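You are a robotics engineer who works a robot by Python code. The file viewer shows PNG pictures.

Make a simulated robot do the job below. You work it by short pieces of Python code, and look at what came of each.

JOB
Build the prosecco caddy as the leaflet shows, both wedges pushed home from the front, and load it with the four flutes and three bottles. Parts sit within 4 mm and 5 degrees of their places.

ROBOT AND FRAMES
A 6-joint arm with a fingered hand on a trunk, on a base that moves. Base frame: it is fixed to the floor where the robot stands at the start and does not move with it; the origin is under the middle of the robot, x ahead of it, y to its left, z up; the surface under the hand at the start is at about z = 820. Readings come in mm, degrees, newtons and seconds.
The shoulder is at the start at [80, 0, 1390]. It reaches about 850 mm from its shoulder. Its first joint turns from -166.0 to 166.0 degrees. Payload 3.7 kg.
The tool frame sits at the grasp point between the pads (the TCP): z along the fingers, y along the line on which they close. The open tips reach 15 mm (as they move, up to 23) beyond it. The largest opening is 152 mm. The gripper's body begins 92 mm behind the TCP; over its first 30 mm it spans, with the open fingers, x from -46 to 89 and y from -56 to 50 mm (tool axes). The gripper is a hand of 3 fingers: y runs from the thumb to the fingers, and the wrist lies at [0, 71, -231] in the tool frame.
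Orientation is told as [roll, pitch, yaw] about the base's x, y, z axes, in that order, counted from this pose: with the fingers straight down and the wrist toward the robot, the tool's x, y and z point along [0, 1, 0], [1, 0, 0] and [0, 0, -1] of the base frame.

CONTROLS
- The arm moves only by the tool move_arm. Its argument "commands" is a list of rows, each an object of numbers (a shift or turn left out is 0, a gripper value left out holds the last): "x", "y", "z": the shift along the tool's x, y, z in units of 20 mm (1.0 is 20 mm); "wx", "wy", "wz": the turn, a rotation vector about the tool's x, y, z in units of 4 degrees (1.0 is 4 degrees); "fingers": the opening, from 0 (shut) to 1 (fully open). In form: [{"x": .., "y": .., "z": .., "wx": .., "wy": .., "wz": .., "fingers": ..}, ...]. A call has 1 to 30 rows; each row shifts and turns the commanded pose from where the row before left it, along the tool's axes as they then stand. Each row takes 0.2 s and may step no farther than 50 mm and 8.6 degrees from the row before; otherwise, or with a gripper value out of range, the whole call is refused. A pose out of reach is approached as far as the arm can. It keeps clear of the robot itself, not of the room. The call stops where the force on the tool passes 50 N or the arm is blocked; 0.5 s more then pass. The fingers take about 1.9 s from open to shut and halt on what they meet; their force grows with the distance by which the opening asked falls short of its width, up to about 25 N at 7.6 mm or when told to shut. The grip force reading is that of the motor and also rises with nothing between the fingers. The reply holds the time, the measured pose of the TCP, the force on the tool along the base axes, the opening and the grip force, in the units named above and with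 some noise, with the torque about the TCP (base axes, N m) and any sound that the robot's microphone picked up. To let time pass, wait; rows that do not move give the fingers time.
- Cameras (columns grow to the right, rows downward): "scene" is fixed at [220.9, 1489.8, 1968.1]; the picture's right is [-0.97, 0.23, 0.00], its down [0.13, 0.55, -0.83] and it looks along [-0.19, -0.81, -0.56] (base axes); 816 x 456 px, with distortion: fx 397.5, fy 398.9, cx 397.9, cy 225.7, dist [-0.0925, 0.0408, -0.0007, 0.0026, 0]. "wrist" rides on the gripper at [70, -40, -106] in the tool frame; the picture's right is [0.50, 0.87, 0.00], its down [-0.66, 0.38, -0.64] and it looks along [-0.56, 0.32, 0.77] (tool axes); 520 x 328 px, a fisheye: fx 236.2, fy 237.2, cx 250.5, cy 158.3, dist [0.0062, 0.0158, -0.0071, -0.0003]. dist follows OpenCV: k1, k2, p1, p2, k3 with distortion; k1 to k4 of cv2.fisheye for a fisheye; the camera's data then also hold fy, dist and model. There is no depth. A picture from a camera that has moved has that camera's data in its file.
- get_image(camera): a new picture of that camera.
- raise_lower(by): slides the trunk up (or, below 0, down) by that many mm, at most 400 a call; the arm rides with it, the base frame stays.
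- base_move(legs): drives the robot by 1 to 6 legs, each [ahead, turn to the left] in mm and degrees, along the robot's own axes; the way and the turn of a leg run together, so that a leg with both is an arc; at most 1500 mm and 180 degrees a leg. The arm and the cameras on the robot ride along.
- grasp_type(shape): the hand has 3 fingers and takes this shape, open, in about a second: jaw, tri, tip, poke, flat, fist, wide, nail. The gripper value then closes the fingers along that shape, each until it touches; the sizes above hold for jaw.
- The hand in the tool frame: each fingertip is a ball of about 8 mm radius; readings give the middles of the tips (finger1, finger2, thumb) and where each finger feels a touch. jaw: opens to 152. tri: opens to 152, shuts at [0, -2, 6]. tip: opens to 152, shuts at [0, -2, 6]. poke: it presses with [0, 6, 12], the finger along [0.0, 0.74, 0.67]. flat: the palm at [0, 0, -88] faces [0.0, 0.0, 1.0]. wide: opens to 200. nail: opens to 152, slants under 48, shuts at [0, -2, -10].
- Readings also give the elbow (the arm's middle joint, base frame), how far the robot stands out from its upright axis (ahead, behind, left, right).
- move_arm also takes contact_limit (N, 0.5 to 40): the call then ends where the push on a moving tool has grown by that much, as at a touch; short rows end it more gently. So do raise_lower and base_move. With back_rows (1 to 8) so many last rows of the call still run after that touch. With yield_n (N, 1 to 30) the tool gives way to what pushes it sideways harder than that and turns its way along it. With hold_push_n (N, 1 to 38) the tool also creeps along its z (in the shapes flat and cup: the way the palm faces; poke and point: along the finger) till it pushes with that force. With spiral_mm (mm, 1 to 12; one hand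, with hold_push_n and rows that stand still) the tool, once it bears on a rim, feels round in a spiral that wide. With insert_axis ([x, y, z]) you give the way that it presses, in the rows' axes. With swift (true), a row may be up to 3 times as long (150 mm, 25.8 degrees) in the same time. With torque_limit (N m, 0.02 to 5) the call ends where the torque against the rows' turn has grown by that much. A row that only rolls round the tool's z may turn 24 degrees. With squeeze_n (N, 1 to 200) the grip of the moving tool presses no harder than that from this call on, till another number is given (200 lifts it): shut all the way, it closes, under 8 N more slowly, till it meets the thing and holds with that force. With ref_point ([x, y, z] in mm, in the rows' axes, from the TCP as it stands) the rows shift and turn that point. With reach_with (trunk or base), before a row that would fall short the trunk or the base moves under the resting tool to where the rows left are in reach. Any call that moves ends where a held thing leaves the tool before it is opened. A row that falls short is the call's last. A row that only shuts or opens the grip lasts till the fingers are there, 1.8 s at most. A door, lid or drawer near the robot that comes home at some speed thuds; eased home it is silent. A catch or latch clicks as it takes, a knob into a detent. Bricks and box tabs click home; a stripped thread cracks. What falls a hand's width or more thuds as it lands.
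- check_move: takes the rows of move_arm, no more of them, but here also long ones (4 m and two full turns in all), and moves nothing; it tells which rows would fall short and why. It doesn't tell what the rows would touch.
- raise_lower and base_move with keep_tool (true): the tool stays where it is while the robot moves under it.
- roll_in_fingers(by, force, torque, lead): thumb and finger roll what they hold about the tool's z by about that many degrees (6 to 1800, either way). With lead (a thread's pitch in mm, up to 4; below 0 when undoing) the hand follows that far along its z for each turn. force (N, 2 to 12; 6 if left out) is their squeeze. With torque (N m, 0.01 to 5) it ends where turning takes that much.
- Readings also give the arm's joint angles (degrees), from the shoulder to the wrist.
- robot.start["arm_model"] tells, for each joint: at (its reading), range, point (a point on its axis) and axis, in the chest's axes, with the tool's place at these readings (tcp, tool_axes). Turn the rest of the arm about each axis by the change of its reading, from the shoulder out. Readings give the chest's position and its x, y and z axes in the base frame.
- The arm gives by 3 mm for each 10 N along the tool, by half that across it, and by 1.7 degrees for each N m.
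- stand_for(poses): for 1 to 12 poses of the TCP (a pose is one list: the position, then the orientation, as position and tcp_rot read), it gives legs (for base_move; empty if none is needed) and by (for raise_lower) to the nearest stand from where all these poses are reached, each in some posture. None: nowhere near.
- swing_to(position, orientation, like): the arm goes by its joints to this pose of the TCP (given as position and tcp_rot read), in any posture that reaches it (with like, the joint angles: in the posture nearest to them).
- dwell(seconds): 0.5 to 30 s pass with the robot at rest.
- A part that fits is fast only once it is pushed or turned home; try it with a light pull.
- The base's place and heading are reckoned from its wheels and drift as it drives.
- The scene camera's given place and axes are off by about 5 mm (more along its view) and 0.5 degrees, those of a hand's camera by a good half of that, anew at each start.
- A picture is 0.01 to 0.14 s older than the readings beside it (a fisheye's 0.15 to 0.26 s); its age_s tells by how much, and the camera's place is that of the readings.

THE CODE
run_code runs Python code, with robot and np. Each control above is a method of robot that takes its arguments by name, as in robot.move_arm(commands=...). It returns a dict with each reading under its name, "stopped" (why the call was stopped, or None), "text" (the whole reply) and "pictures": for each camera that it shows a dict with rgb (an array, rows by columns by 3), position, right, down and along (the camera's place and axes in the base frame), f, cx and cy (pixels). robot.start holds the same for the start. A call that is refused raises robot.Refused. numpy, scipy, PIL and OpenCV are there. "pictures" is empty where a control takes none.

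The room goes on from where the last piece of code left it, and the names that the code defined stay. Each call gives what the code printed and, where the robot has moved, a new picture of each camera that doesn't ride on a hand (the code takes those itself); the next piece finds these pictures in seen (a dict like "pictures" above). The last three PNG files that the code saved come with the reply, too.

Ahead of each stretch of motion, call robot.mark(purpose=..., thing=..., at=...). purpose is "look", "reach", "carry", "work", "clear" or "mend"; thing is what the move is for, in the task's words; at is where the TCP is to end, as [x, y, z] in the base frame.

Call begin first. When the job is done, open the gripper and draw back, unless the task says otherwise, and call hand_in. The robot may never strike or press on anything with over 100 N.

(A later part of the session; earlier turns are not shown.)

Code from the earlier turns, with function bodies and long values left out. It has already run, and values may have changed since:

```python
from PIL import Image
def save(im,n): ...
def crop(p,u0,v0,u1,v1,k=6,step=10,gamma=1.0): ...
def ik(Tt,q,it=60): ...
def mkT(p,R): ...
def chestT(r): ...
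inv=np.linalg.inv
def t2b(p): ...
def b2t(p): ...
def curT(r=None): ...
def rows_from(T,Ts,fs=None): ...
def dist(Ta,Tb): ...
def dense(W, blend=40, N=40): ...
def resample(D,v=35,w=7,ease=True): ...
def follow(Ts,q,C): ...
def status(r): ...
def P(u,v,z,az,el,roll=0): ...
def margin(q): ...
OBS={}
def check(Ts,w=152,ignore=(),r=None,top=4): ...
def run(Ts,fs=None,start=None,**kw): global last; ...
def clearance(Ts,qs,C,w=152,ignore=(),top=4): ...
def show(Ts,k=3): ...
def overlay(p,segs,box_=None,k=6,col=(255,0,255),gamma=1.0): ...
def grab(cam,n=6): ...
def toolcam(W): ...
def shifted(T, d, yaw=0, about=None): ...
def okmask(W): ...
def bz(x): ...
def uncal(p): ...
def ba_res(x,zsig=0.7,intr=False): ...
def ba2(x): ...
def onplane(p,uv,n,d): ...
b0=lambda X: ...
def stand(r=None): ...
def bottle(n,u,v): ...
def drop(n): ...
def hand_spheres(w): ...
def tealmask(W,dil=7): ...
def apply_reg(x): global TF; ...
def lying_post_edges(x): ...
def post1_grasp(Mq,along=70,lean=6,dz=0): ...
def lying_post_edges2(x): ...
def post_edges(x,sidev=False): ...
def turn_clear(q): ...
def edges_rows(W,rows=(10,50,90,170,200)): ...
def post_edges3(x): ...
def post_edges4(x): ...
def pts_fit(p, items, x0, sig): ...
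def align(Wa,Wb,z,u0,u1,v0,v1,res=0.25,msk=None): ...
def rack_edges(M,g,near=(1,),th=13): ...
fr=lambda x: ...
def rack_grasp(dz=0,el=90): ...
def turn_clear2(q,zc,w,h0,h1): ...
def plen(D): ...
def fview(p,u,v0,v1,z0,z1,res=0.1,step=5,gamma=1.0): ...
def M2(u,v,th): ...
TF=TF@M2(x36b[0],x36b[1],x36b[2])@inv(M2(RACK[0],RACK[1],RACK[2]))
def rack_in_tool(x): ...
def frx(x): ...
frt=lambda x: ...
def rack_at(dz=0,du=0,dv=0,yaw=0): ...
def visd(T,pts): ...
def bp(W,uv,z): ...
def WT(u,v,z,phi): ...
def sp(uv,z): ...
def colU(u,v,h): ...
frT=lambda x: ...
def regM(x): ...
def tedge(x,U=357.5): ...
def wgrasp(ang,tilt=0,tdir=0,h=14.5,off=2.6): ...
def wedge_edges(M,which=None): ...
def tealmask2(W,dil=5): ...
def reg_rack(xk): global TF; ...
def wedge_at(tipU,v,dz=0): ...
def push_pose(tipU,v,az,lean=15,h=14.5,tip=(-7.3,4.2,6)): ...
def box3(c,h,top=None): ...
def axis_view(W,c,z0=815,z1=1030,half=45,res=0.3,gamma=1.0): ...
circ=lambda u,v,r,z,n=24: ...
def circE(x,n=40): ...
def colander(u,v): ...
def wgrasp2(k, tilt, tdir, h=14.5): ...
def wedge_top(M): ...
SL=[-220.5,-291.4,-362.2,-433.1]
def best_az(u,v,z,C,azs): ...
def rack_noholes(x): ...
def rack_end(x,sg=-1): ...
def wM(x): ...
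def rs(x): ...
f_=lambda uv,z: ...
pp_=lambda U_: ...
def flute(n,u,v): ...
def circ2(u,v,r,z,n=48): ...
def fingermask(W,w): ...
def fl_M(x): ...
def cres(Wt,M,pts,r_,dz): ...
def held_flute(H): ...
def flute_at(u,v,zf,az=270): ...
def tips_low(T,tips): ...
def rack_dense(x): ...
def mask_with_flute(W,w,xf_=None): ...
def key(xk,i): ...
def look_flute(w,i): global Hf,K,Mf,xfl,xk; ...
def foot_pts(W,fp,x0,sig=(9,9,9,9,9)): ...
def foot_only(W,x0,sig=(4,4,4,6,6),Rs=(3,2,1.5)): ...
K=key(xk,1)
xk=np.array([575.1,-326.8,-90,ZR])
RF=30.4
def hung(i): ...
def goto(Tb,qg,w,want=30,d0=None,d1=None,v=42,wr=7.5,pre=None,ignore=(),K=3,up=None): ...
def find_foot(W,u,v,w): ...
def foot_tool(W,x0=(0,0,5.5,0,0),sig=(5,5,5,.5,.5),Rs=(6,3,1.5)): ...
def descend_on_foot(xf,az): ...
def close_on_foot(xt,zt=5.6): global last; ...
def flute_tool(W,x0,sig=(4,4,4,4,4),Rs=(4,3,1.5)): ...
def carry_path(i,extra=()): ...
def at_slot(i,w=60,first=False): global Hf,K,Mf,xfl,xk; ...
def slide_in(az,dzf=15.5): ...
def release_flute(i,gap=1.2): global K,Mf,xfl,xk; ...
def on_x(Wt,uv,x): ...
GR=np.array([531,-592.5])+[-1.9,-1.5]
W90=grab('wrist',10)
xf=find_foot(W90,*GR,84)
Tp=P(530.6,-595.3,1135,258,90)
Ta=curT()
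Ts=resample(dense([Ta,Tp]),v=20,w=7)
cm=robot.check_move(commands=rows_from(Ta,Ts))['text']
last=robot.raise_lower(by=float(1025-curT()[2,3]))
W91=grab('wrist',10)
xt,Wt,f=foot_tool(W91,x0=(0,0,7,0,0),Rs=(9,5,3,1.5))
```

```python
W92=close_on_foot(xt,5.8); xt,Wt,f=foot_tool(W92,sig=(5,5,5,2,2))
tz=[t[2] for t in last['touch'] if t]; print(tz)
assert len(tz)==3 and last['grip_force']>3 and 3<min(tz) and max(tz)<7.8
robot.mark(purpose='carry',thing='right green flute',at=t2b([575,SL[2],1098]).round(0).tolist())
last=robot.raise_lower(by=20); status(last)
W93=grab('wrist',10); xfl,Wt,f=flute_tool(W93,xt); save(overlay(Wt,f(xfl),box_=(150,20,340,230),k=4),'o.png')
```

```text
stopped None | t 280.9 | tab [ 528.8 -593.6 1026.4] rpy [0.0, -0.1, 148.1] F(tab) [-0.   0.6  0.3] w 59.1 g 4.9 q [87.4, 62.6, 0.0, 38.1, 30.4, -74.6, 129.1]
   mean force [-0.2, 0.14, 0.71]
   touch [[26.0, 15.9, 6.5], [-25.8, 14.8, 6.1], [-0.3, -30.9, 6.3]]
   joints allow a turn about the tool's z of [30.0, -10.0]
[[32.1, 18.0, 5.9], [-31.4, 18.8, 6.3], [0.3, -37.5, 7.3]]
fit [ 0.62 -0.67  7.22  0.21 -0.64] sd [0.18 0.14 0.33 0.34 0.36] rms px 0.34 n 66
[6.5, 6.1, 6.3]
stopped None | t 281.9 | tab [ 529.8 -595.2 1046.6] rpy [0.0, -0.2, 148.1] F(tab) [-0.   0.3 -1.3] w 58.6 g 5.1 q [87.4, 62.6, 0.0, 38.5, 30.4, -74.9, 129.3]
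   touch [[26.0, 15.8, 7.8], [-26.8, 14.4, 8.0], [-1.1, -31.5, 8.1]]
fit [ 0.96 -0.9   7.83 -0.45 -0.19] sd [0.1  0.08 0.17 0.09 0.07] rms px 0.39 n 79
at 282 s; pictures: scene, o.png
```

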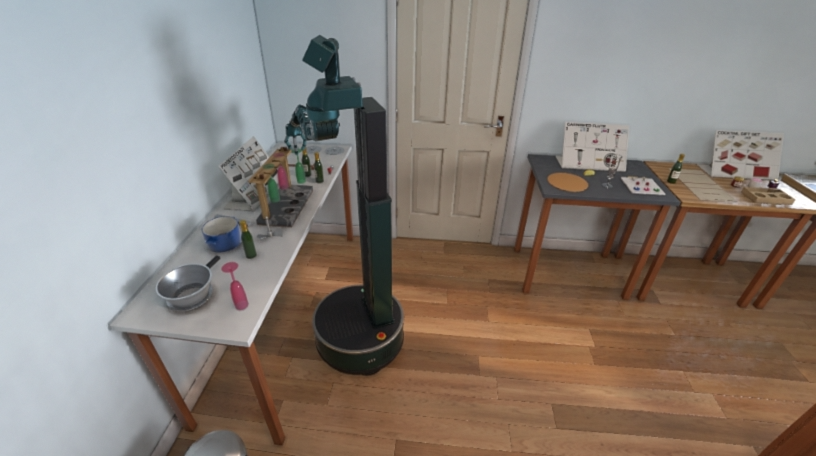

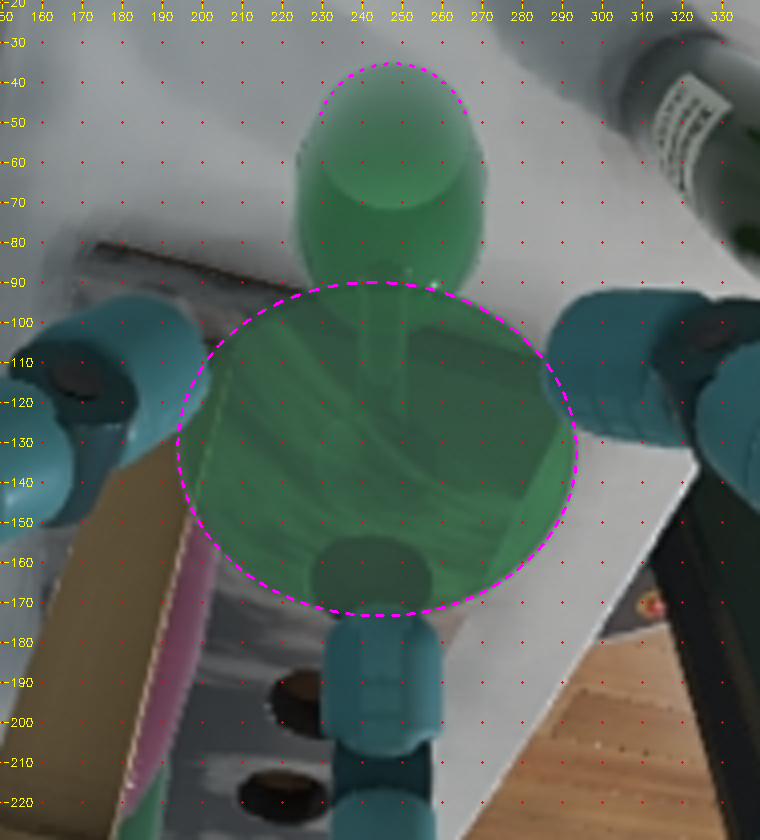

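```python
import inspect
W=grab('wrist',10); print(xfl.round(2))
x2,Wt,f=flute_tool(W,xfl); print(x2.round(2))
save(overlay(Wt,f(x2),box_=(100,20,400,280),k=4,gamma=0.7),'o.png')
S=grab('scene',4); save(crop(S['rgb'],(0,0,816,456),2) if False else np.array(Image.fromarray(S['rgb'].astype(np.uint8)).resize((1632,912))),'s.png')
```

```text
[ 0.96 -0.9   7.83 -0.45 -0.19]
fit [ 0.98 -0.93  7.82 -0.46 -0.19] sd [0.1  0.08 0.17 0.09 0.07] rms px 0.4 n 80
[ 0.98 -0.93  7.82 -0.46 -0.19]
at 282 s; pictures: o.png, s.png
```

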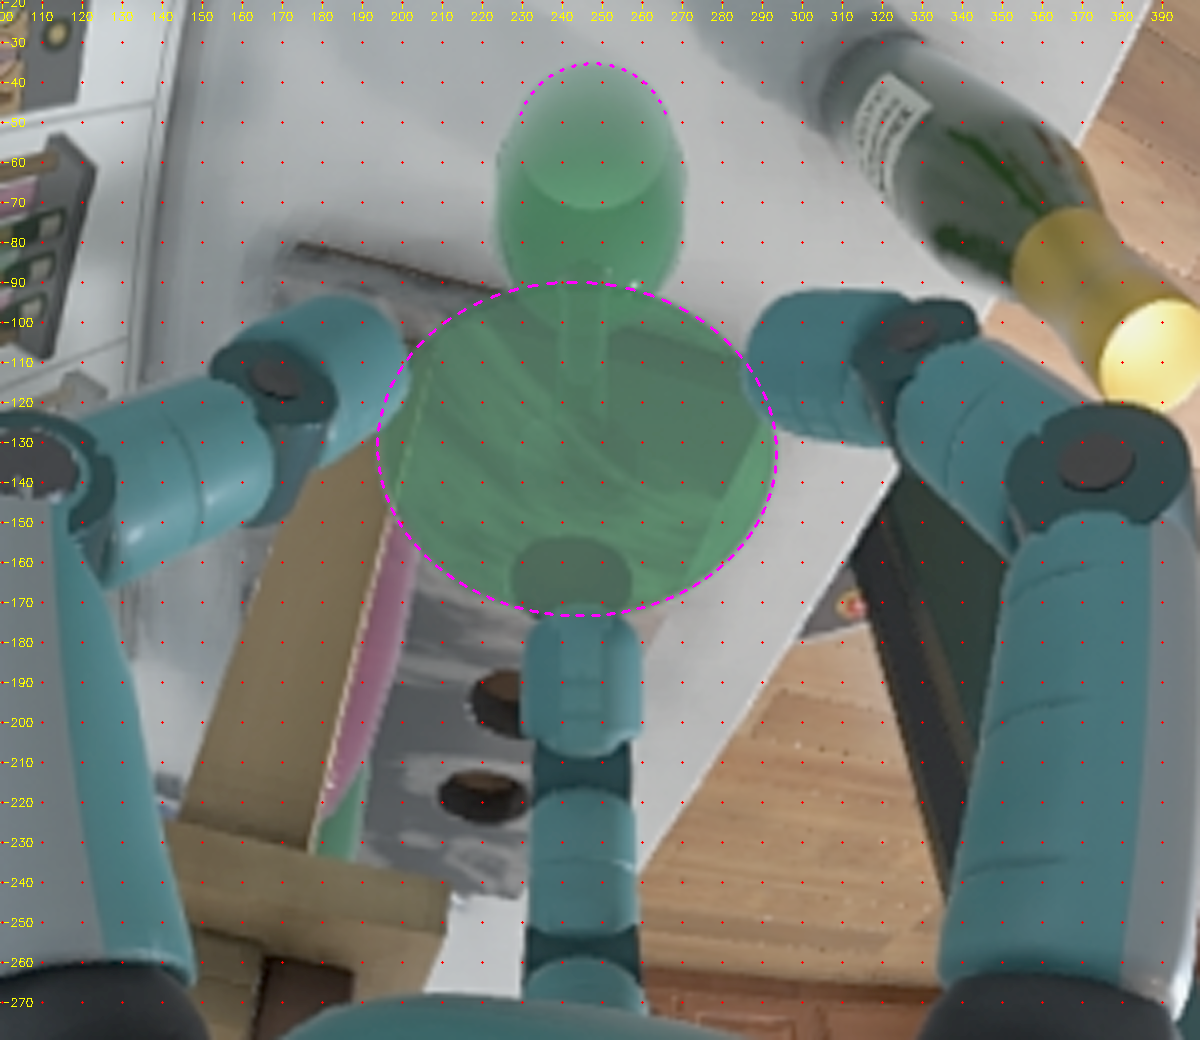

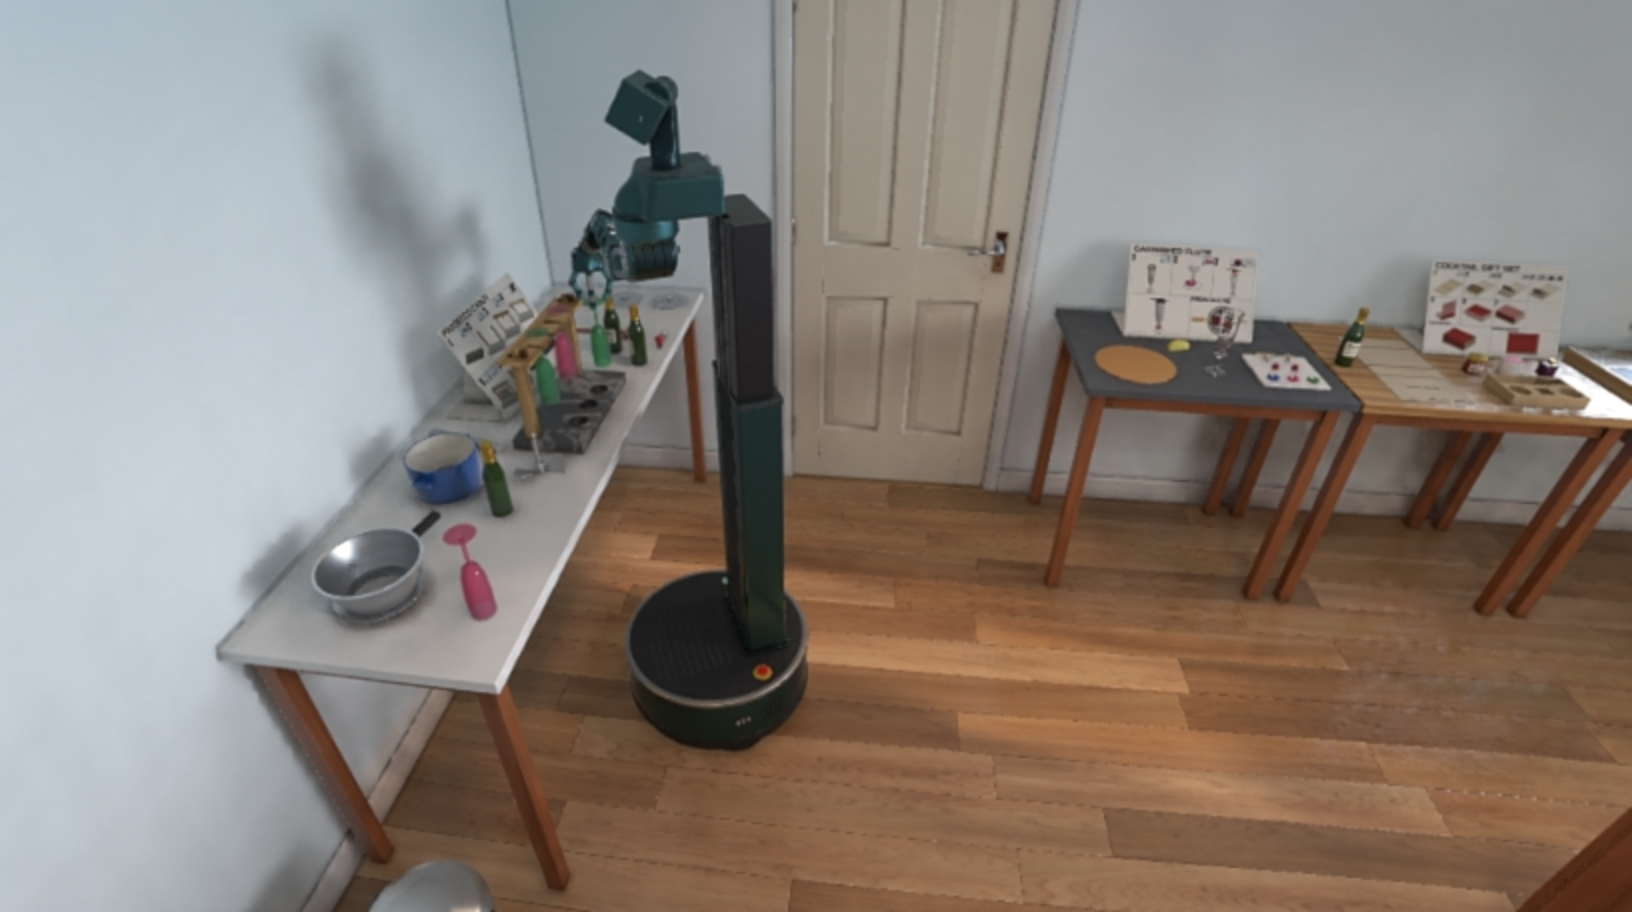

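```python
r=robot.dwell(seconds=1.5); print(r['fingertips'],r['touch'],r['width'],r['grip_force'],r['wrist_force']); last=r
W=grab('wrist',10); x2,Wt,f=flute_tool(W,xfl); print(x2.round(2))
```

```text
[[32.1, 18.0, 5.9], [-31.4, 18.8, 6.3], [0.3, -37.5, 7.3]] [[25.5, 16.7, 8.2], [-27.0, 15.1, 7.0], [-1.5, -31.6, 7.8]] 58.3 5.5 [0.4, -0.1, -1.4]
fit [ 0.93 -0.91  7.87 -0.44 -0.19] sd [0.1  0.08 0.17 0.09 0.07] rms px 0.39 n 79
[ 0.93 -0.91  7.87 -0.44 -0.19]
at 283 s; pictures: scene
```

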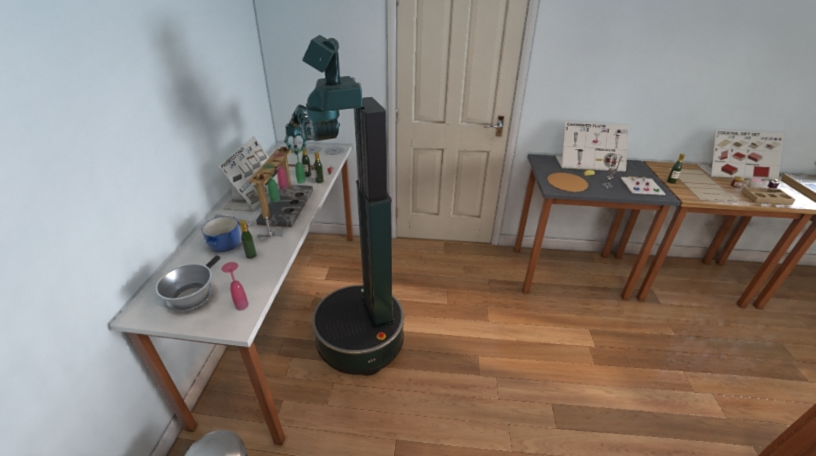

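```python
for n in range(88,96):
    Wn=globals().get('W%d'%n)
    if Wn is None: continue
    print(n,[k for k in Wn if k not in('rgb',)][:20] if n==88 else '',b2t(Wn['position']).round(1))
print(b2t(W['position']).round(1), xf.round(1), xt.round(2))
```

```text
88 ['position', 'right', 'down', 'along', 'f', 'cx', 'cy', 'fy', 'dist', 'model', 'age_s', '_ok', '_s'] [ 593.2 -514.2 1210. ]
89  [ 592.2 -516.2 1204.2]
90  [ 523.8 -677.7 1247.9]
91  [ 552.1 -674.6 1137.6]
92  [ 551.4 -677.1 1137.7]
93  [ 552.  -676.  1155.8]
[ 551.8 -676.1 1156.2] [ 530.7 -597.  1022.5] [ 0.62 -0.67  7.22  0.21 -0.64]
at 283 s; pictures: none, as the robot has not moved
```

```python
for Wn in (W91,W92,W93,W):
    x2,Wt,f=flute_tool(Wn,xfl)
```

```text
fit [1.   0.48 5.56 0.04 0.25] sd [0.09 0.07 0.16 0.08 0.07] rms px 0.37 n 87
fit [ 0.6  -0.69  7.25 -0.11 -0.1 ] sd [0.11 0.09 0.18 0.08 0.06] rms px 0.45 n 81
fit [ 0.95 -0.91  7.85 -0.45 -0.19] sd [0.1  0.08 0.17 0.09 0.07] rms px 0.39 n 79
fit [ 0.93 -0.91  7.87 -0.44 -0.19] sd [0.1  0.08 0.17 0.09 0.07] rms px 0.39 n 79
at 283 s; pictures: none, as the robot has not moved
```

```python
for n in range(80,90):
    Wn=globals().get('W%d'%n)
    if Wn is None: continue
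    print(n,b2t(Wn['position']).round(1),end=' ')
    try: x2,Wt,f=flute_tool(Wn,[0.8,-0.7,5.8,0,0])
    except Exception as e: print(e)
```

```text
80 [ 609.  -364.8 1217.3] fit [ 4.83 -1.35  1.37 -1.42 -0.49] sd [0.19 0.14 0.3  0.13 0.16] rms px 0.78 n 33
81 [ 609.3 -364.4 1211.7] fit [ 2.17 -1.52  0.72 -0.48 -0.28] sd [0.24 0.17 0.6  0.12 0.15] rms px 0.69 n 30
82 [ 615.7 -366.1 1214. ] fit [ 2.36 -0.14  3.15 -1.68  0.32] sd [0.28 0.16 0.39 0.11 0.16] rms px 0.54 n 22
83 [ 551.9  331.4 1169.5] fit [0.76 0.08 6.67 1.6  1.34] sd [0.22 0.13 0.31 0.09 0.09] rms px 0.67 n 51
84 [ 550.   331.3 1135.2] fit [ 1.7  -0.1   5.81  0.45  0.04] sd [0.09 0.07 0.15 0.07 0.06] rms px 0.29 n 85
85 [ 551.9  331.3 1134.5] fit [ 1.09 -1.1   4.33  0.21 -0.06] sd [0.1  0.08 0.16 0.08 0.07] rms px 0.4 n 79
86 [ 552.1  331.  1152.3] fit [ 1.23 -1.24  4.44 -0.04  0.14] sd [0.1  0.08 0.16 0.09 0.07] rms px 0.36 n 79
87 [ 547.  -506.6 1211. ] fit [ 1.01 -1.29  5.66 -0.35  0.03] sd [0.16 0.11 0.29 0.25 0.15] rms px 0.67 n 64
88 [ 593.2 -514.2 1210. ] fit [ 0.95 -1.22  5.85 -0.04 -0.23] sd [0.1  0.09 0.18 0.11 0.09] rms px 0.51 n 76
89 [ 592.2 -516.2 1204.2] fit [ 2.71 -2.23  8.9   0.8  -2.85] sd [0.15 0.11 0.39 0.1  0.09] rms px 0.55 n 48
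at 283 s; pictures: none, as the robot has not moved
```

```python
Ta=curT(); G=shifted(Ta,[0,0,-21])
robot.mark(purpose='mend',thing='green flute (sits too low in the fingertips)',at=G[:3,3].round(0).tolist())
Ts=[shifted(Ta,[0,0,z]) for z in (-6,-12,-16,-18,-18,-18,-19,-21,-21)]
ws=[None,None,None,None,62,66,68,68,68]
cm=robot.check_move(commands=rows_from(Ta,Ts))['text']; assert 'every row is in reach' in cm,cm
r=run(Ts,[None if w_ is None else w_/152 for w_ in ws]); print(r['fingertips'])
W94=grab('wrist',10); x2,Wt,f=flute_tool(W94,[1,0,5,0,0])
save(overlay(Wt,f(x2),box_=(150,20,350,220),k=4,gamma=0.7),'o.png')
```

```text
stopped None | t 285.8 | tab [ 529.9 -595.5 1023.9] rpy [0.0, -0.1, 148.1] F(tab) [-0.6 -0.4  0.3] w 66.6 g 0.0 q [87.4, 62.6, 0.0, 34.0, 31.1, -71.1, 126.9]
   joints allow a turn about the tool's z of [30.0, -10.0]
[[35.1, 19.7, 5.5], [-37.1, 20.9, 5.6], [0.7, -43.0, 5.8]]
fit [-2.37 -0.25  5.98 -0.19 -0.29] sd [0.11 0.07 0.16 0.07 0.06] rms px 0.39 n 81
at 286 s; pictures: scene, o.png
```

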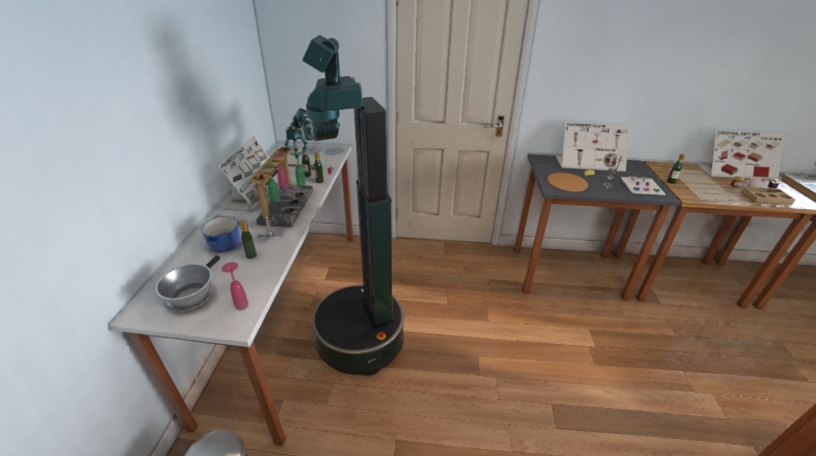

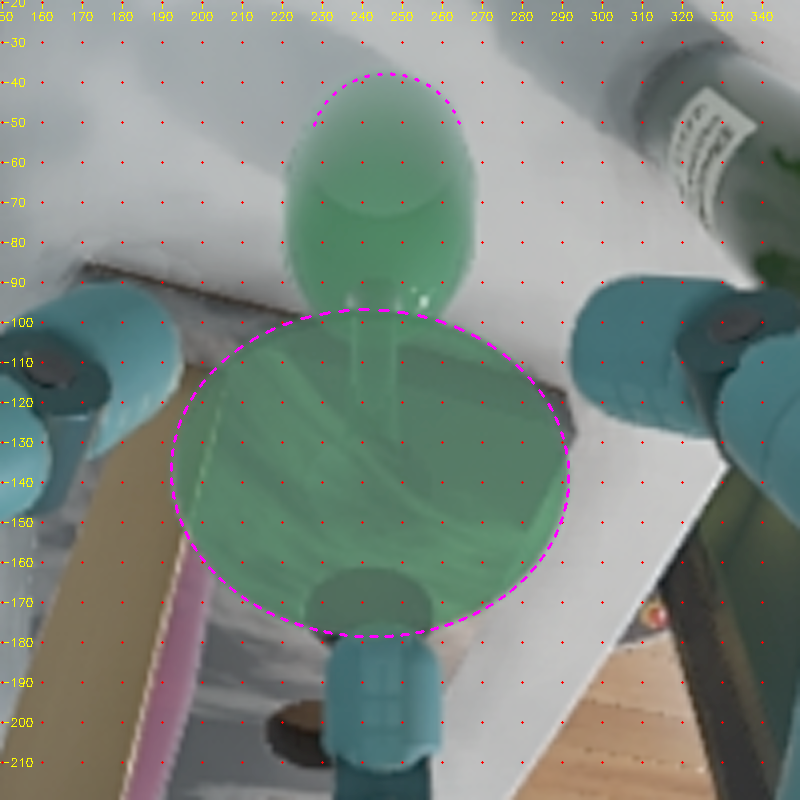

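```python
Ta=curT(); G=Ta@mkT([x2[0]-0.5,x2[1]+0.6,x2[2]-4.2],np.eye(3))
rows=rows_from(Ta,[G])+[{'fingers':55/152},{},{},{},{}]
last=robot.move_arm(commands=rows,squeeze_n=5); status(last); print(last['fingertips'])
W95=grab('wrist',10); xfl,Wt,f=flute_tool(W95,[0.8,-0.7,4.6,0,0])
```

```text
stopped None | t 287.5 | tab [ 528.5 -592.1 1023.6] rpy [0.0, -0.1, 148.1] F(tab) [-0.7  0.3  1.3] w 58.4 g 4.9 q [87.3, 61.2, 0.0, 36.8, 30.8, -72.2, 127.7]
   mean force [0.1, 0.22, 0.35]
   touch [[25.2, 16.4, 4.7], [-27.6, 15.7, 5.3], [-1.4, -30.9, 5.6]]
   joints allow a turn about the tool's z of [30.0, -10.0]
[[30.7, 17.6, 6.0], [-32.9, 19.0, 5.5], [0.5, -36.9, 6.2]]
fit [ 0.24 -1.08  3.48 -0.21 -0.24] sd [0.1  0.08 0.15 0.08 0.07] rms px 0.41 n 83
at 288 s; pictures: scene
```

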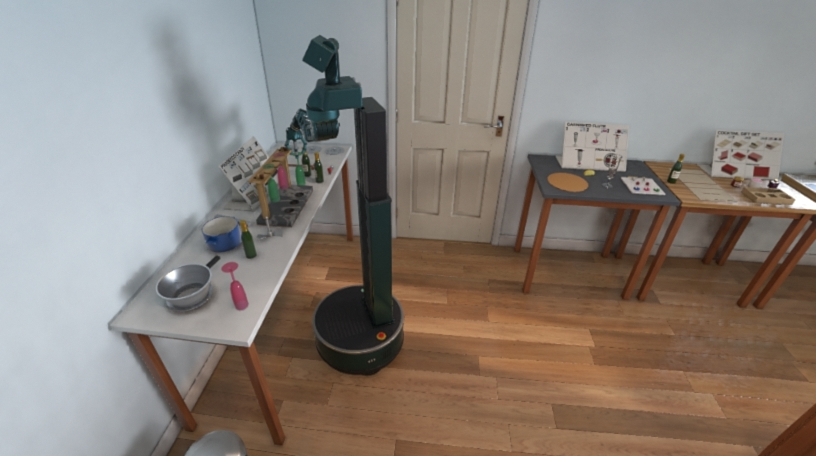

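```python
Hf=fl_M(xfl); HELD=held_flute(Hf); drop('fluteGR')
print(last['trunk travel left (down, up)'], last['chest position'])
Ta=curT(); C=chestT(last); q0=np.array(last['joint angles'])
for dz in (0,20,40,60,80):
    C2=C.copy(); C2[2,3]+=dz; print(dz,clearance([shifted(Ta,[0,0,dz])],[q0],C2,60,ignore=('table',),top=4))
dz=84
C2=C.copy(); C2[2,3]+=dz; T1=shifted(Ta,[0,0,dz])
Wp=[T1,flute_at(474,-545,1101,262),flute_at(470,-420,1099,268),flute_at(484,SL[2],1098,270),flute_at(512,SL[2],1097.5,270)]
Ts=resample(dense(Wp,blend=[50,60,24]),v=27,w=6); qs,es=follow(Ts,q0,C2); print(len(Ts),es.max(),min(margin(q) for q in qs)); print(qs[::3].round(0)); show(Ts,1)
print(clearance(Ts,qs,C2,60,top=7))
```

```text
[-747.0, 93.0] [69.3, -127.2, 1386.1]
0 [('rack', (17, 'fingerbase', 0)), ('wedgeR', (43, 'fingerbase', 0)), ('board', (46, 'flute', 0)), ('bottleR1neck', (47, 'fingermid', 0))]
20 [('rack', (18, 'fingerbase', 0)), ('wedgeR', (42, 'fingerbase', 0)), ('board', (46, 'rim', 0)), ('postR', (50, 'fingermid', 0))]
40 [('rack', (22, 'fingermid', 0)), ('wedgeR', (42, 'fingerbase', 0)), ('board', (48, 'rim', 0)), ('bottleR1', (53, 'flute', 0))]
60 [('rack', (29, 'fingermid', 0)), ('wedgeR', (47, 'fingermid', 0)), ('bottleR1', (53, 'flute', 0)), ('board', (57, 'rim', 0))]
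80 [('rack', (35, 'finger', 0)), ('bottleR1', (53, 'flute', 0)), ('wedgeR', (53, 'fingermid', 0)), ('postRten', (61, 'fingermid', 0))]
13 0.04275706369659466 9.878023569607137
[[  88.   58.    0.   44.   31.  -76.  129.]
 [  90.   43.    0.   74.   32.  -92.  132.]
 [  87.   33.    0.   95.   33. -101.  137.]
 [  81.   25.    0.  109.   33. -105.  143.]
 [  75.   25.    0.  109.   30. -103.  146.]]
[[521, -586, 1107], [507, -574, 1106], [489, -556, 1105], [478, -534, 1105], [473, -510, 1104], [471, -485, 1104], [470, -461, 1103], [471, -436, 1103], [473, -411, 1102], [477, -387, 1102], [488, -365, 1101], [503, -362, 1101], [511, -362, 1101]]
[('rack', (6, 'thumb', 11)), ('wedgeR', (26, 'thumbmid', 5)), ('hung3foot', (28, 'thumb', 7)), ('hung1foot', (37, 'thumb', 12)), ('postRten', (39, 'thumbmid', 5)), ('hung1', (41, 'flute', 12)), ('hung3', (41, 'flute', 12))]
at 288 s; pictures: none, as the robot has not moved
```

```python
robot.mark(purpose='carry',thing='green flute to the third keyhole',at=t2b([575.1,SL[2],1092]).round(0).tolist())
last=robot.raise_lower(by=84); status(last); print(last['fingertips'],last['trunk travel left (down, up)'])
W96=grab('wrist',10); xfl,Wt,f=flute_tool(W96,xfl)
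```

```text
stopped None | t 289.0 | tab [ 528.8 -591.6 1106.3] rpy [0.0, -0.2, 148.1] F(tab) [-1.7 -0.5 -1.5] w 58.6 g 5.1 q [87.2, 61.4, 0.0, 36.3, 30.8, -72.0, 127.6]
   touch [[26.6, 15.8, 5.7], [-26.6, 16.3, 6.0], [-1.4, -31.0, 5.4]]
[[30.7, 17.6, 6.0], [-32.9, 19.0, 5.5], [0.5, -36.9, 6.2]] [-831.0, 9.0]
fit [ 0.56 -1.04  3.45 -0.   -0.03] sd [0.11 0.1  0.18 0.09 0.07] rms px 0.52 n 81
at 289 s; pictures: scene
```

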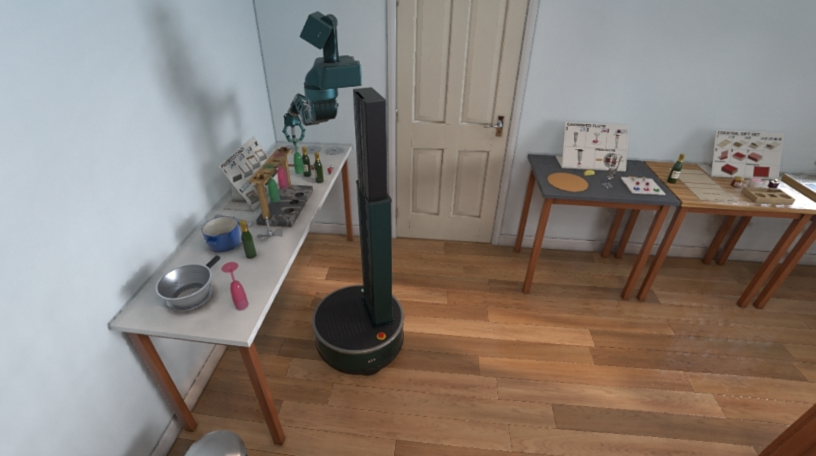

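```python
Hf=fl_M(xfl); HELD=held_flute(Hf); Ta=curT()
Wp=[Ta,flute_at(474,-545,1102,262),flute_at(470,-420,1100,268),flute_at(484,SL[2],1098.5,270),flute_at(512,SL[2],1098,270)]
Ts=resample(dense(Wp,blend=[50,60,24]),v=27,w=6); check(Ts,60,top=5)
cm=robot.check_move(commands=rows_from(Ta,Ts))['text']; assert 'every row is in reach' in cm,cm
r=run(Ts); print(r['fingertips'])
W97=at_slot(2)
save(overlay(W97,rack_dense(xk),box_=(60,0,440,280),k=3,gamma=0.7),'o.png')
```

```text
rows 13 ikerr 0.0 margin 9.0 maxdq 11.0 qend [  75.   25.    0.  109.   30. -103.  146.] [('rack', (6, 'thumb', 12)), ('wedgeR', (26, 'thumbmid', 5)), ('hung3foot', (29, 'thumb', 7)), ('hung1foot', (36, 'thumb', 12)), ('postRten', (40, 'thumbmid', 5))]
stopped None | t 292.1 | tab [ 513.4 -361.7 1102. ] rpy [0.1, 0.2, 160.4] F(tab) [-0.5  0.  -1.2] w 59.1 g 4.7 q [74.8, 25.3, 0.0, 108.9, 30.2, -103.3, 146.0]
   touch [[26.0, 16.4, 6.0], [-27.4, 15.9, 6.5], [-1.1, -30.8, 6.8]]
   joints allow a turn about the tool's z of [30.0, -30.0]
[[30.7, 17.6, 6.0], [-31.9, 18.7, 5.9], [0.5, -36.9, 6.2]]
fit [-0.69 -0.34  5.79 -0.52 -2.1 ] sd [0.16 0.11 0.26 0.31 0.32] rms px 0.3 n 67
fit [ 572.68 -325.29  -90.07 1081.58] sd [0.05 0.21 0.04 0.18] rms px 0.5 n 72
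key [ 572.6 -360.7 1081.6] foot [ 513.8 -361.  1096.2] stem at rack [ 513.7 -360.3 1076.6] [np.float64(1087.0), np.float64(1087.0), np.float64(1086.9)]
at 292 s; pictures: scene, o.png
```

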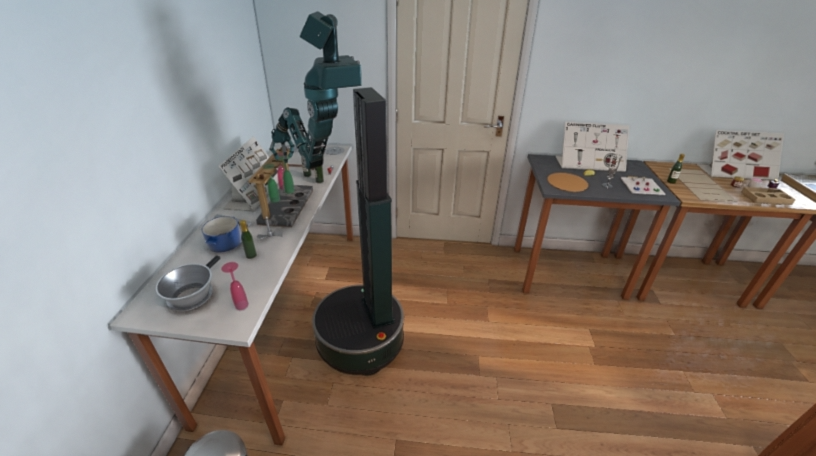

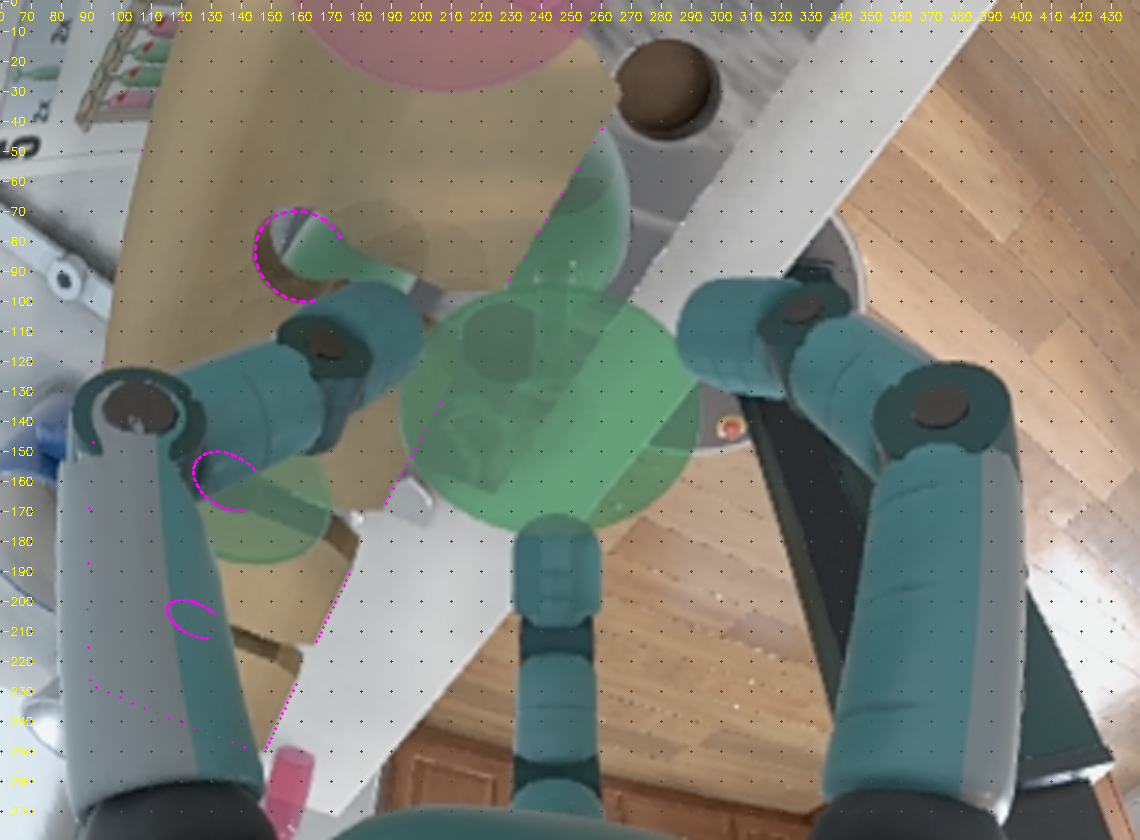

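```python
x2,Wt,f=flute_tool(W97,[0.4,-1.0,4.8,0,0],sig=(3,3,3,.4,.4))
save(overlay(Wt,f(x2),box_=(170,20,320,200),k=6,gamma=0.7),'o.png')
x3,_,_=foot_tool(dict(W97,_ok=fingermask(W97,60)),[0.4,-1,4.8,0,0],sig=(3,3,3,.05,.05),Rs=(4,3,1.5))
for x in (x2,x3):
    M=inv(TF)@curT()@fl_M(x); print(M[:3,3].round(1),(M@[0,0,M[2,3]-K[2]+5,1])[:3].round(1))
```

```text
fit [-0.32 -0.68  5.02 -0.87 -0.55] sd [0.17 0.1  0.28 0.29 0.18] rms px 0.5 n 68
fit [ 0.08 -0.8   4.46 -0.01 -0.07] sd [0.12 0.1  0.22 0.05 0.11] rms px 0.46 n 65
[ 514.1 -361.4 1097. ] [ 513.9 -361.2 1076.6]
[ 514.2 -361.8 1097.5] [ 514.3 -361.8 1076.6]
at 292 s; pictures: o.png
```

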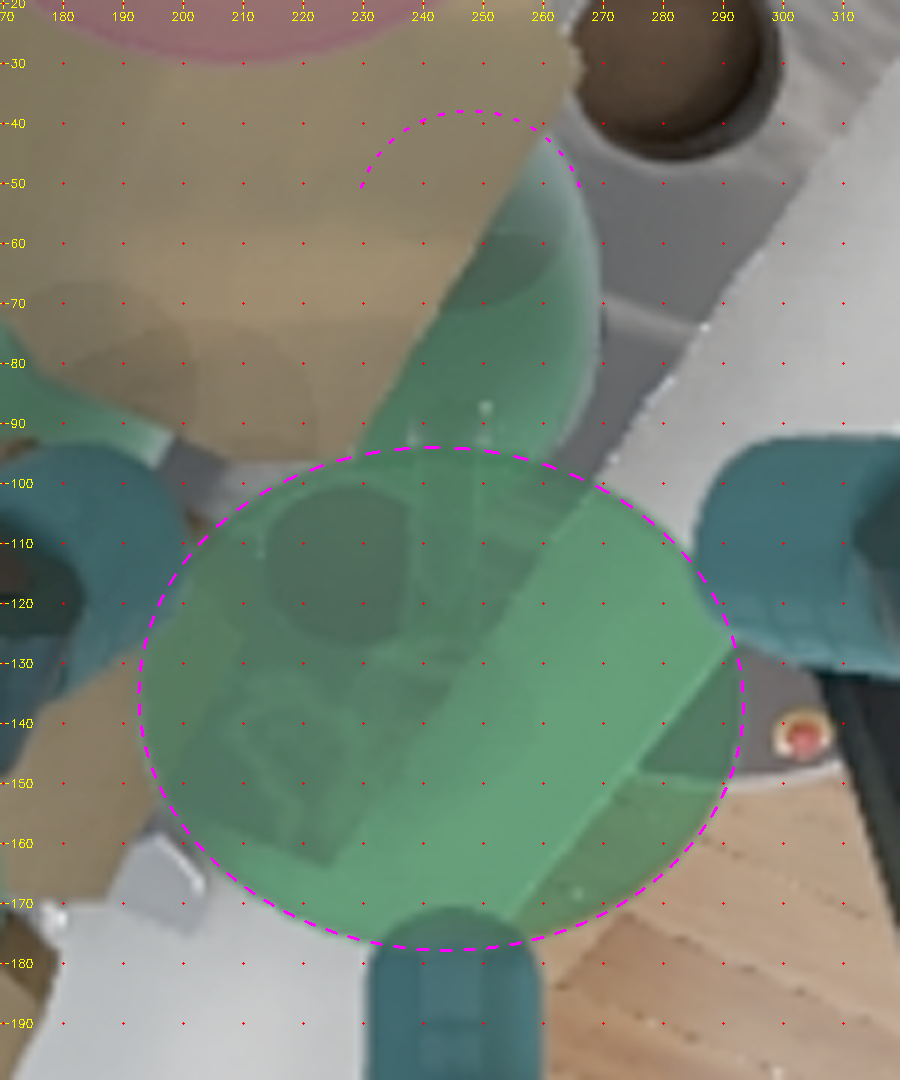

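```python
xfl=np.array([-0.1,-0.75,4.8,-0.3,-0.3]); Hf=fl_M(xfl); HELD=held_flute(Hf)
slide_in(270,dzf=15.8)
W98=at_slot(2)
save(overlay(W98,rack_dense(xk),box_=(60,0,440,280),k=3,gamma=0.7),'o.png')
```

```text
rows 12 ikerr 0.0 margin 12.0 maxdq 1.0 qend [ 68.  31.   0.  99.  26. -97. 148.] [('hung1foot', (8, 'finger', 11)), ('hung3foot', (10, 'finger', 11)), ('hung1', (15, 'flute', 11)), ('hung3', (18, 'flute', 11))]
stopped None | t 295.0 | tab [ 571.1 -360.9 1102.5] rpy [0.0, 0.1, 159.8] F(tab) [-0.3 -0.2 -1.3] w 57.5 g 5.4 q [68.7, 30.9, 0.0, 98.4, 26.2, -96.7, 148.0]
   touch [[26.2, 16.4, 6.1], [-26.4, 16.4, 6.0], [-1.8, -30.8, 5.5]]
   joints allow a turn about the tool's z of [20.0, -40.0]
[[32.2, 17.6, 5.8], [-31.9, 18.7, 5.9], [0.5, -36.9, 6.2]]
fit [-0.13 -0.21  5.61 -0.17 -1.54] sd [0.15 0.12 0.27 0.29 0.33] rms px 0.28 n 69
fit [ 573.68 -326.73  -90.01 1080.06] sd [0.05 0.11 0.03 0.11] rms px 0.46 n 113
key [ 573.7 -362.1 1080.1] foot [ 571.3 -360.8 1096.9] stem at rack [ 571.3 -360.2 1075.1] [np.float64(1087.7), np.float64(1087.6), np.float64(1087.4)]
at 295 s; pictures: scene, o.png
```

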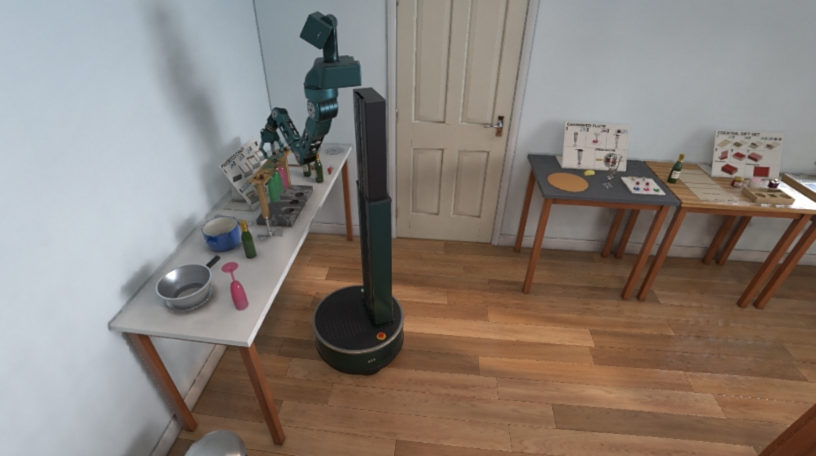

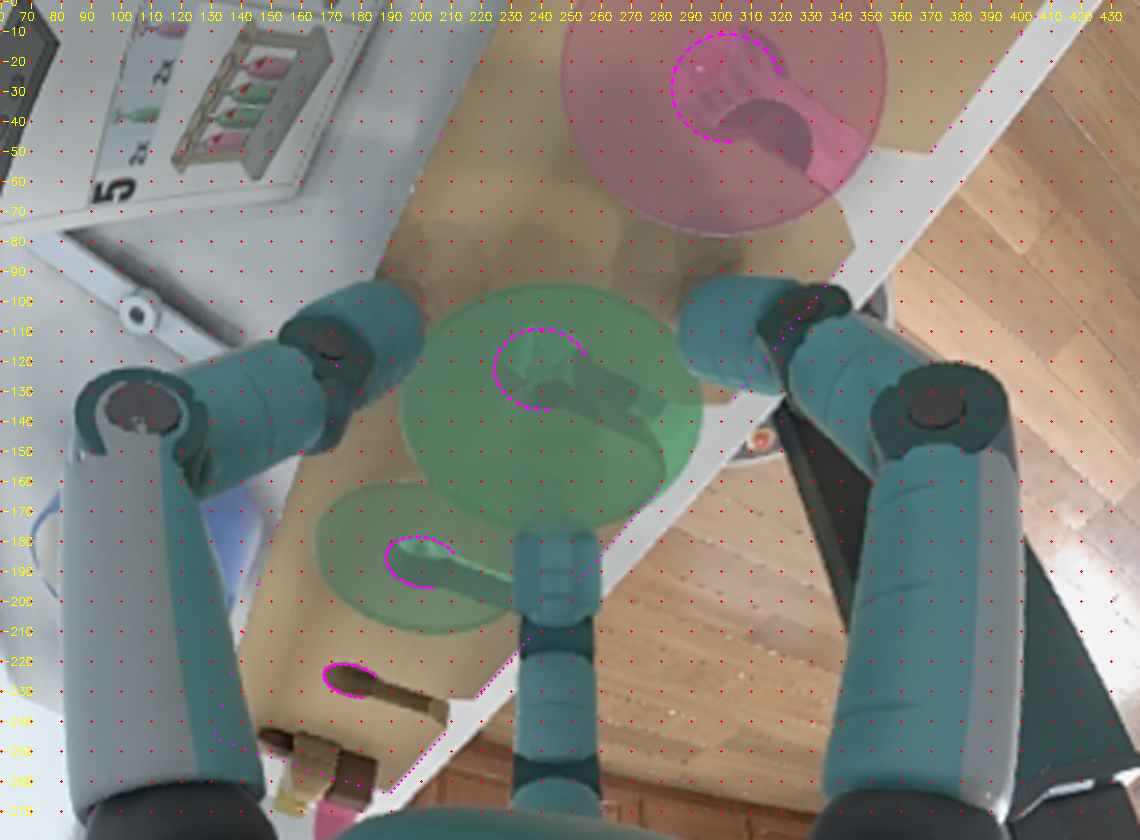

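```python
xfl,_,_=foot_tool(dict(W98,_ok=fingermask(W98,60)),[0.1,-0.8,4.8,-0.2,-0.3],sig=(3,3,3,.05,.05),Rs=(4,3,1.5)); Mf=inv(TF)@curT()@fl_M(xfl); print(Mf[:3,3].round(1))
W99=release_flute(2,gap=1.4)
```

```text
fit [ 0.19 -0.5   4.97 -0.19 -0.34] sd [0.1  0.09 0.19 0.05 0.07] rms px 0.39 n 68
[ 571.6 -361.1 1097.5]
move [ 2.1 -1. ] -5.9
stopped None | t 297.7 | tab [ 571.8 -362.  1096.4] rpy [0.0, 0.1, 159.9] F(tab) [ 0.4 -0.3  0.7] w 69.5 g 0.0 q [68.7, 30.6, 0.0, 97.3, 26.1, -95.4, 147.4]
   mean force [0.03, -0.1, -0.2]
   joints allow a turn about the tool's z of [20.0, -50.0]
[[37.0, 21.4, 6.2], [-38.7, 21.9, 7.1], [0.3, -43.1, 5.9]]
fit [ 0.76 -0.76 14.85 -0.14 -0.54] sd [0.13 0.09 0.25 0.27 0.28] rms px 0.3 n 90
fit [ 573.79 -325.41  -90.1  1080.2 ] sd [0.05 0.1  0.03 0.1 ] rms px 0.4 n 123
key [ 573.7 -360.8 1080.2] foot [ 572.5 -362.7 1081.5] on the rack [ 572.7 -362.9 1081.9] offset [-1.1 -2.1]
at 298 s; pictures: scene, o.png
```

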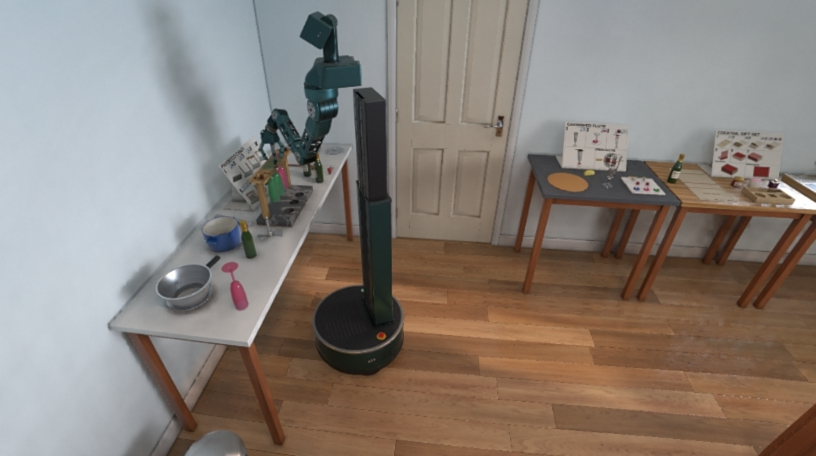

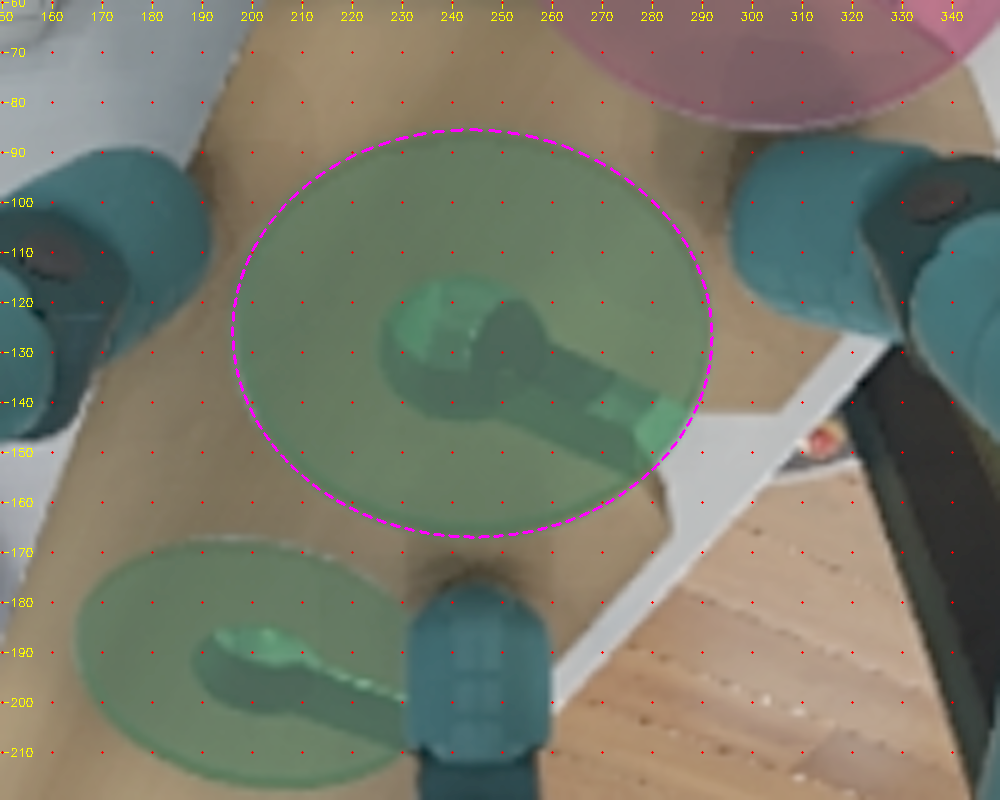

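```python
hung(2); HELD=[]
C=chestT(last); print(OBS['fluteP2'],b2t(C[:3,3]))
for az in (350,360,370,380):
    for z in (1058,1022):
        q,e=ik(inv(C)@P(459,433,z,az,90),np.array([-20,45,0,70,30,-90,145.])); print(az,z,q.round(0),round(e,1),margin(q).round(0))
```

```text
('c', 459, 433, 27, 820, 935) [ 113.12058021 -102.67053554 1468.9       ]
350 1058 [-33.  40.   0.  70.  14. -73. 159.] 0.0 13.0
350 1022 [-33.  39.   0.  65.  15. -66. 157.] 0.0 15.0
360 1058 [-32.  41.   0.  68.  21. -75. 148.] 0.0 24.0
360 1022 [-32.  40.   0.  62.  22. -69. 146.] 0.0 26.0
370 1058 [-31.  43.   0.  65.  27. -78. 138.] 0.0 34.0
370 1022 [-31.  42.   0.  59.  28. -72. 134.] 0.0 34.0
380 1058 [-30.  45.   0.  61.  32. -81. 128.] 0.0 34.0
380 1022 [-30.  44.   0.  54.  33. -75. 124.] 0.0 29.0
at 298 s; pictures: none, as the robot has not moved
```

```python
Tg=P(459,433,1058,365,90)
Ts,qs,ok=goto(Tg,np.array([-32,42,0,66,24,-76,143.]),80,want=28,pre=shifted(curT(),[0,0,12]),d0=[-0.5,0.5,0.7],d1=[0,0.7,-0.7])
print(qs[::3].round(0))
```

```text
rows 23 ikerr 0.0 margin 6.0 maxdq 7.0 qend [-31.  42.   0.  67.  24. -76. 143.] [('hung1foot', (14, 'finger', 0)), ('rack', (16, 'finger', 0)), ('hung3foot', (16, 'finger', 0)), ('hung2foot', (16, 'thumb', 0)), ('postLten', (26, 'finger', 6))]
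[[571, -359, 1111], [578, -295, 1136], [601, -217, 1138], [617, -137, 1134], [621, -55, 1130], [613, 26, 1126], [594, 105, 1123], [565, 181, 1120], [531, 255, 1114], [496, 328, 1101], [468, 400, 1076], [459, 433, 1058]]
every row is in reach
[[  68.   32.    0.   99.   26.  -99.  149.]
 [  58.   32.    0.  106.   29. -109.  158.]
 [  45.   33.    0.  103.   34. -109.  160.]
 [  30.   33.    0.   99.   39. -109.  160.]
 [  15.   35.    0.   93.   41. -108.  159.]
 [  -1.   38.    0.   87.   39. -105.  157.]
 [ -17.   41.    0.   78.   33.  -97.  152.]
 [ -30.   42.    0.   68.   25.  -79.  144.]]
at 298 s; pictures: scene
```

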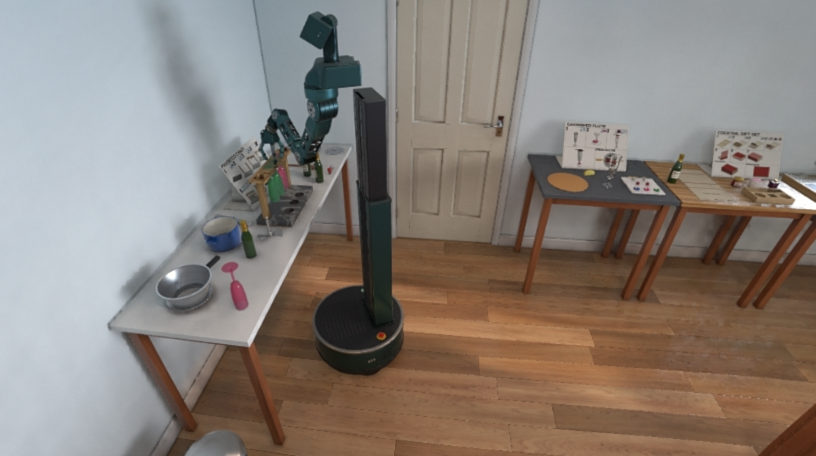

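```python
robot.mark(purpose='clear',thing='green flute',at=Ts[1][:3,3].round(0).tolist())
robot.mark(purpose='reach',thing='pink flute',at=t2b([459,433,1023]).round(0).tolist())
fs=[None,None]+[np.interp(i,[0,6],[72,84])/152 for i in range(len(Ts)-2)]
r=run(Ts,fs); print(r['fingertips'])
W100=grab('wrist',10); xf=find_foot(W100,459,433,84)
save(overlay(W100,circ2(xf[0],xf[1],RF,xf[2],72),box_=(60,0,440,280),k=3,gamma=0.7),'o.png')
```

```text
stopped None | t 302.8 | tab [ 457.4  433.7 1054.7] rpy [0.1, -0.5, -104.6] F(tab) [ 0.6 -0.4  0.7] w 82.8 g 0.1 q [-31.5, 41.8, 0.0, 66.3, 23.8, -76.3, 142.8]
   joints allow a turn about the tool's z of [20.0, -60.0]
[[43.1, 24.9, 5.8], [-43.7, 24.7, 5.9], [0.6, -49.6, 6.3]]
fit [ 456.33  434.11 1019.88] sd [0.1  0.08 0.21] rms px 0.27 n 69
at 303 s; pictures: scene, o.png
```

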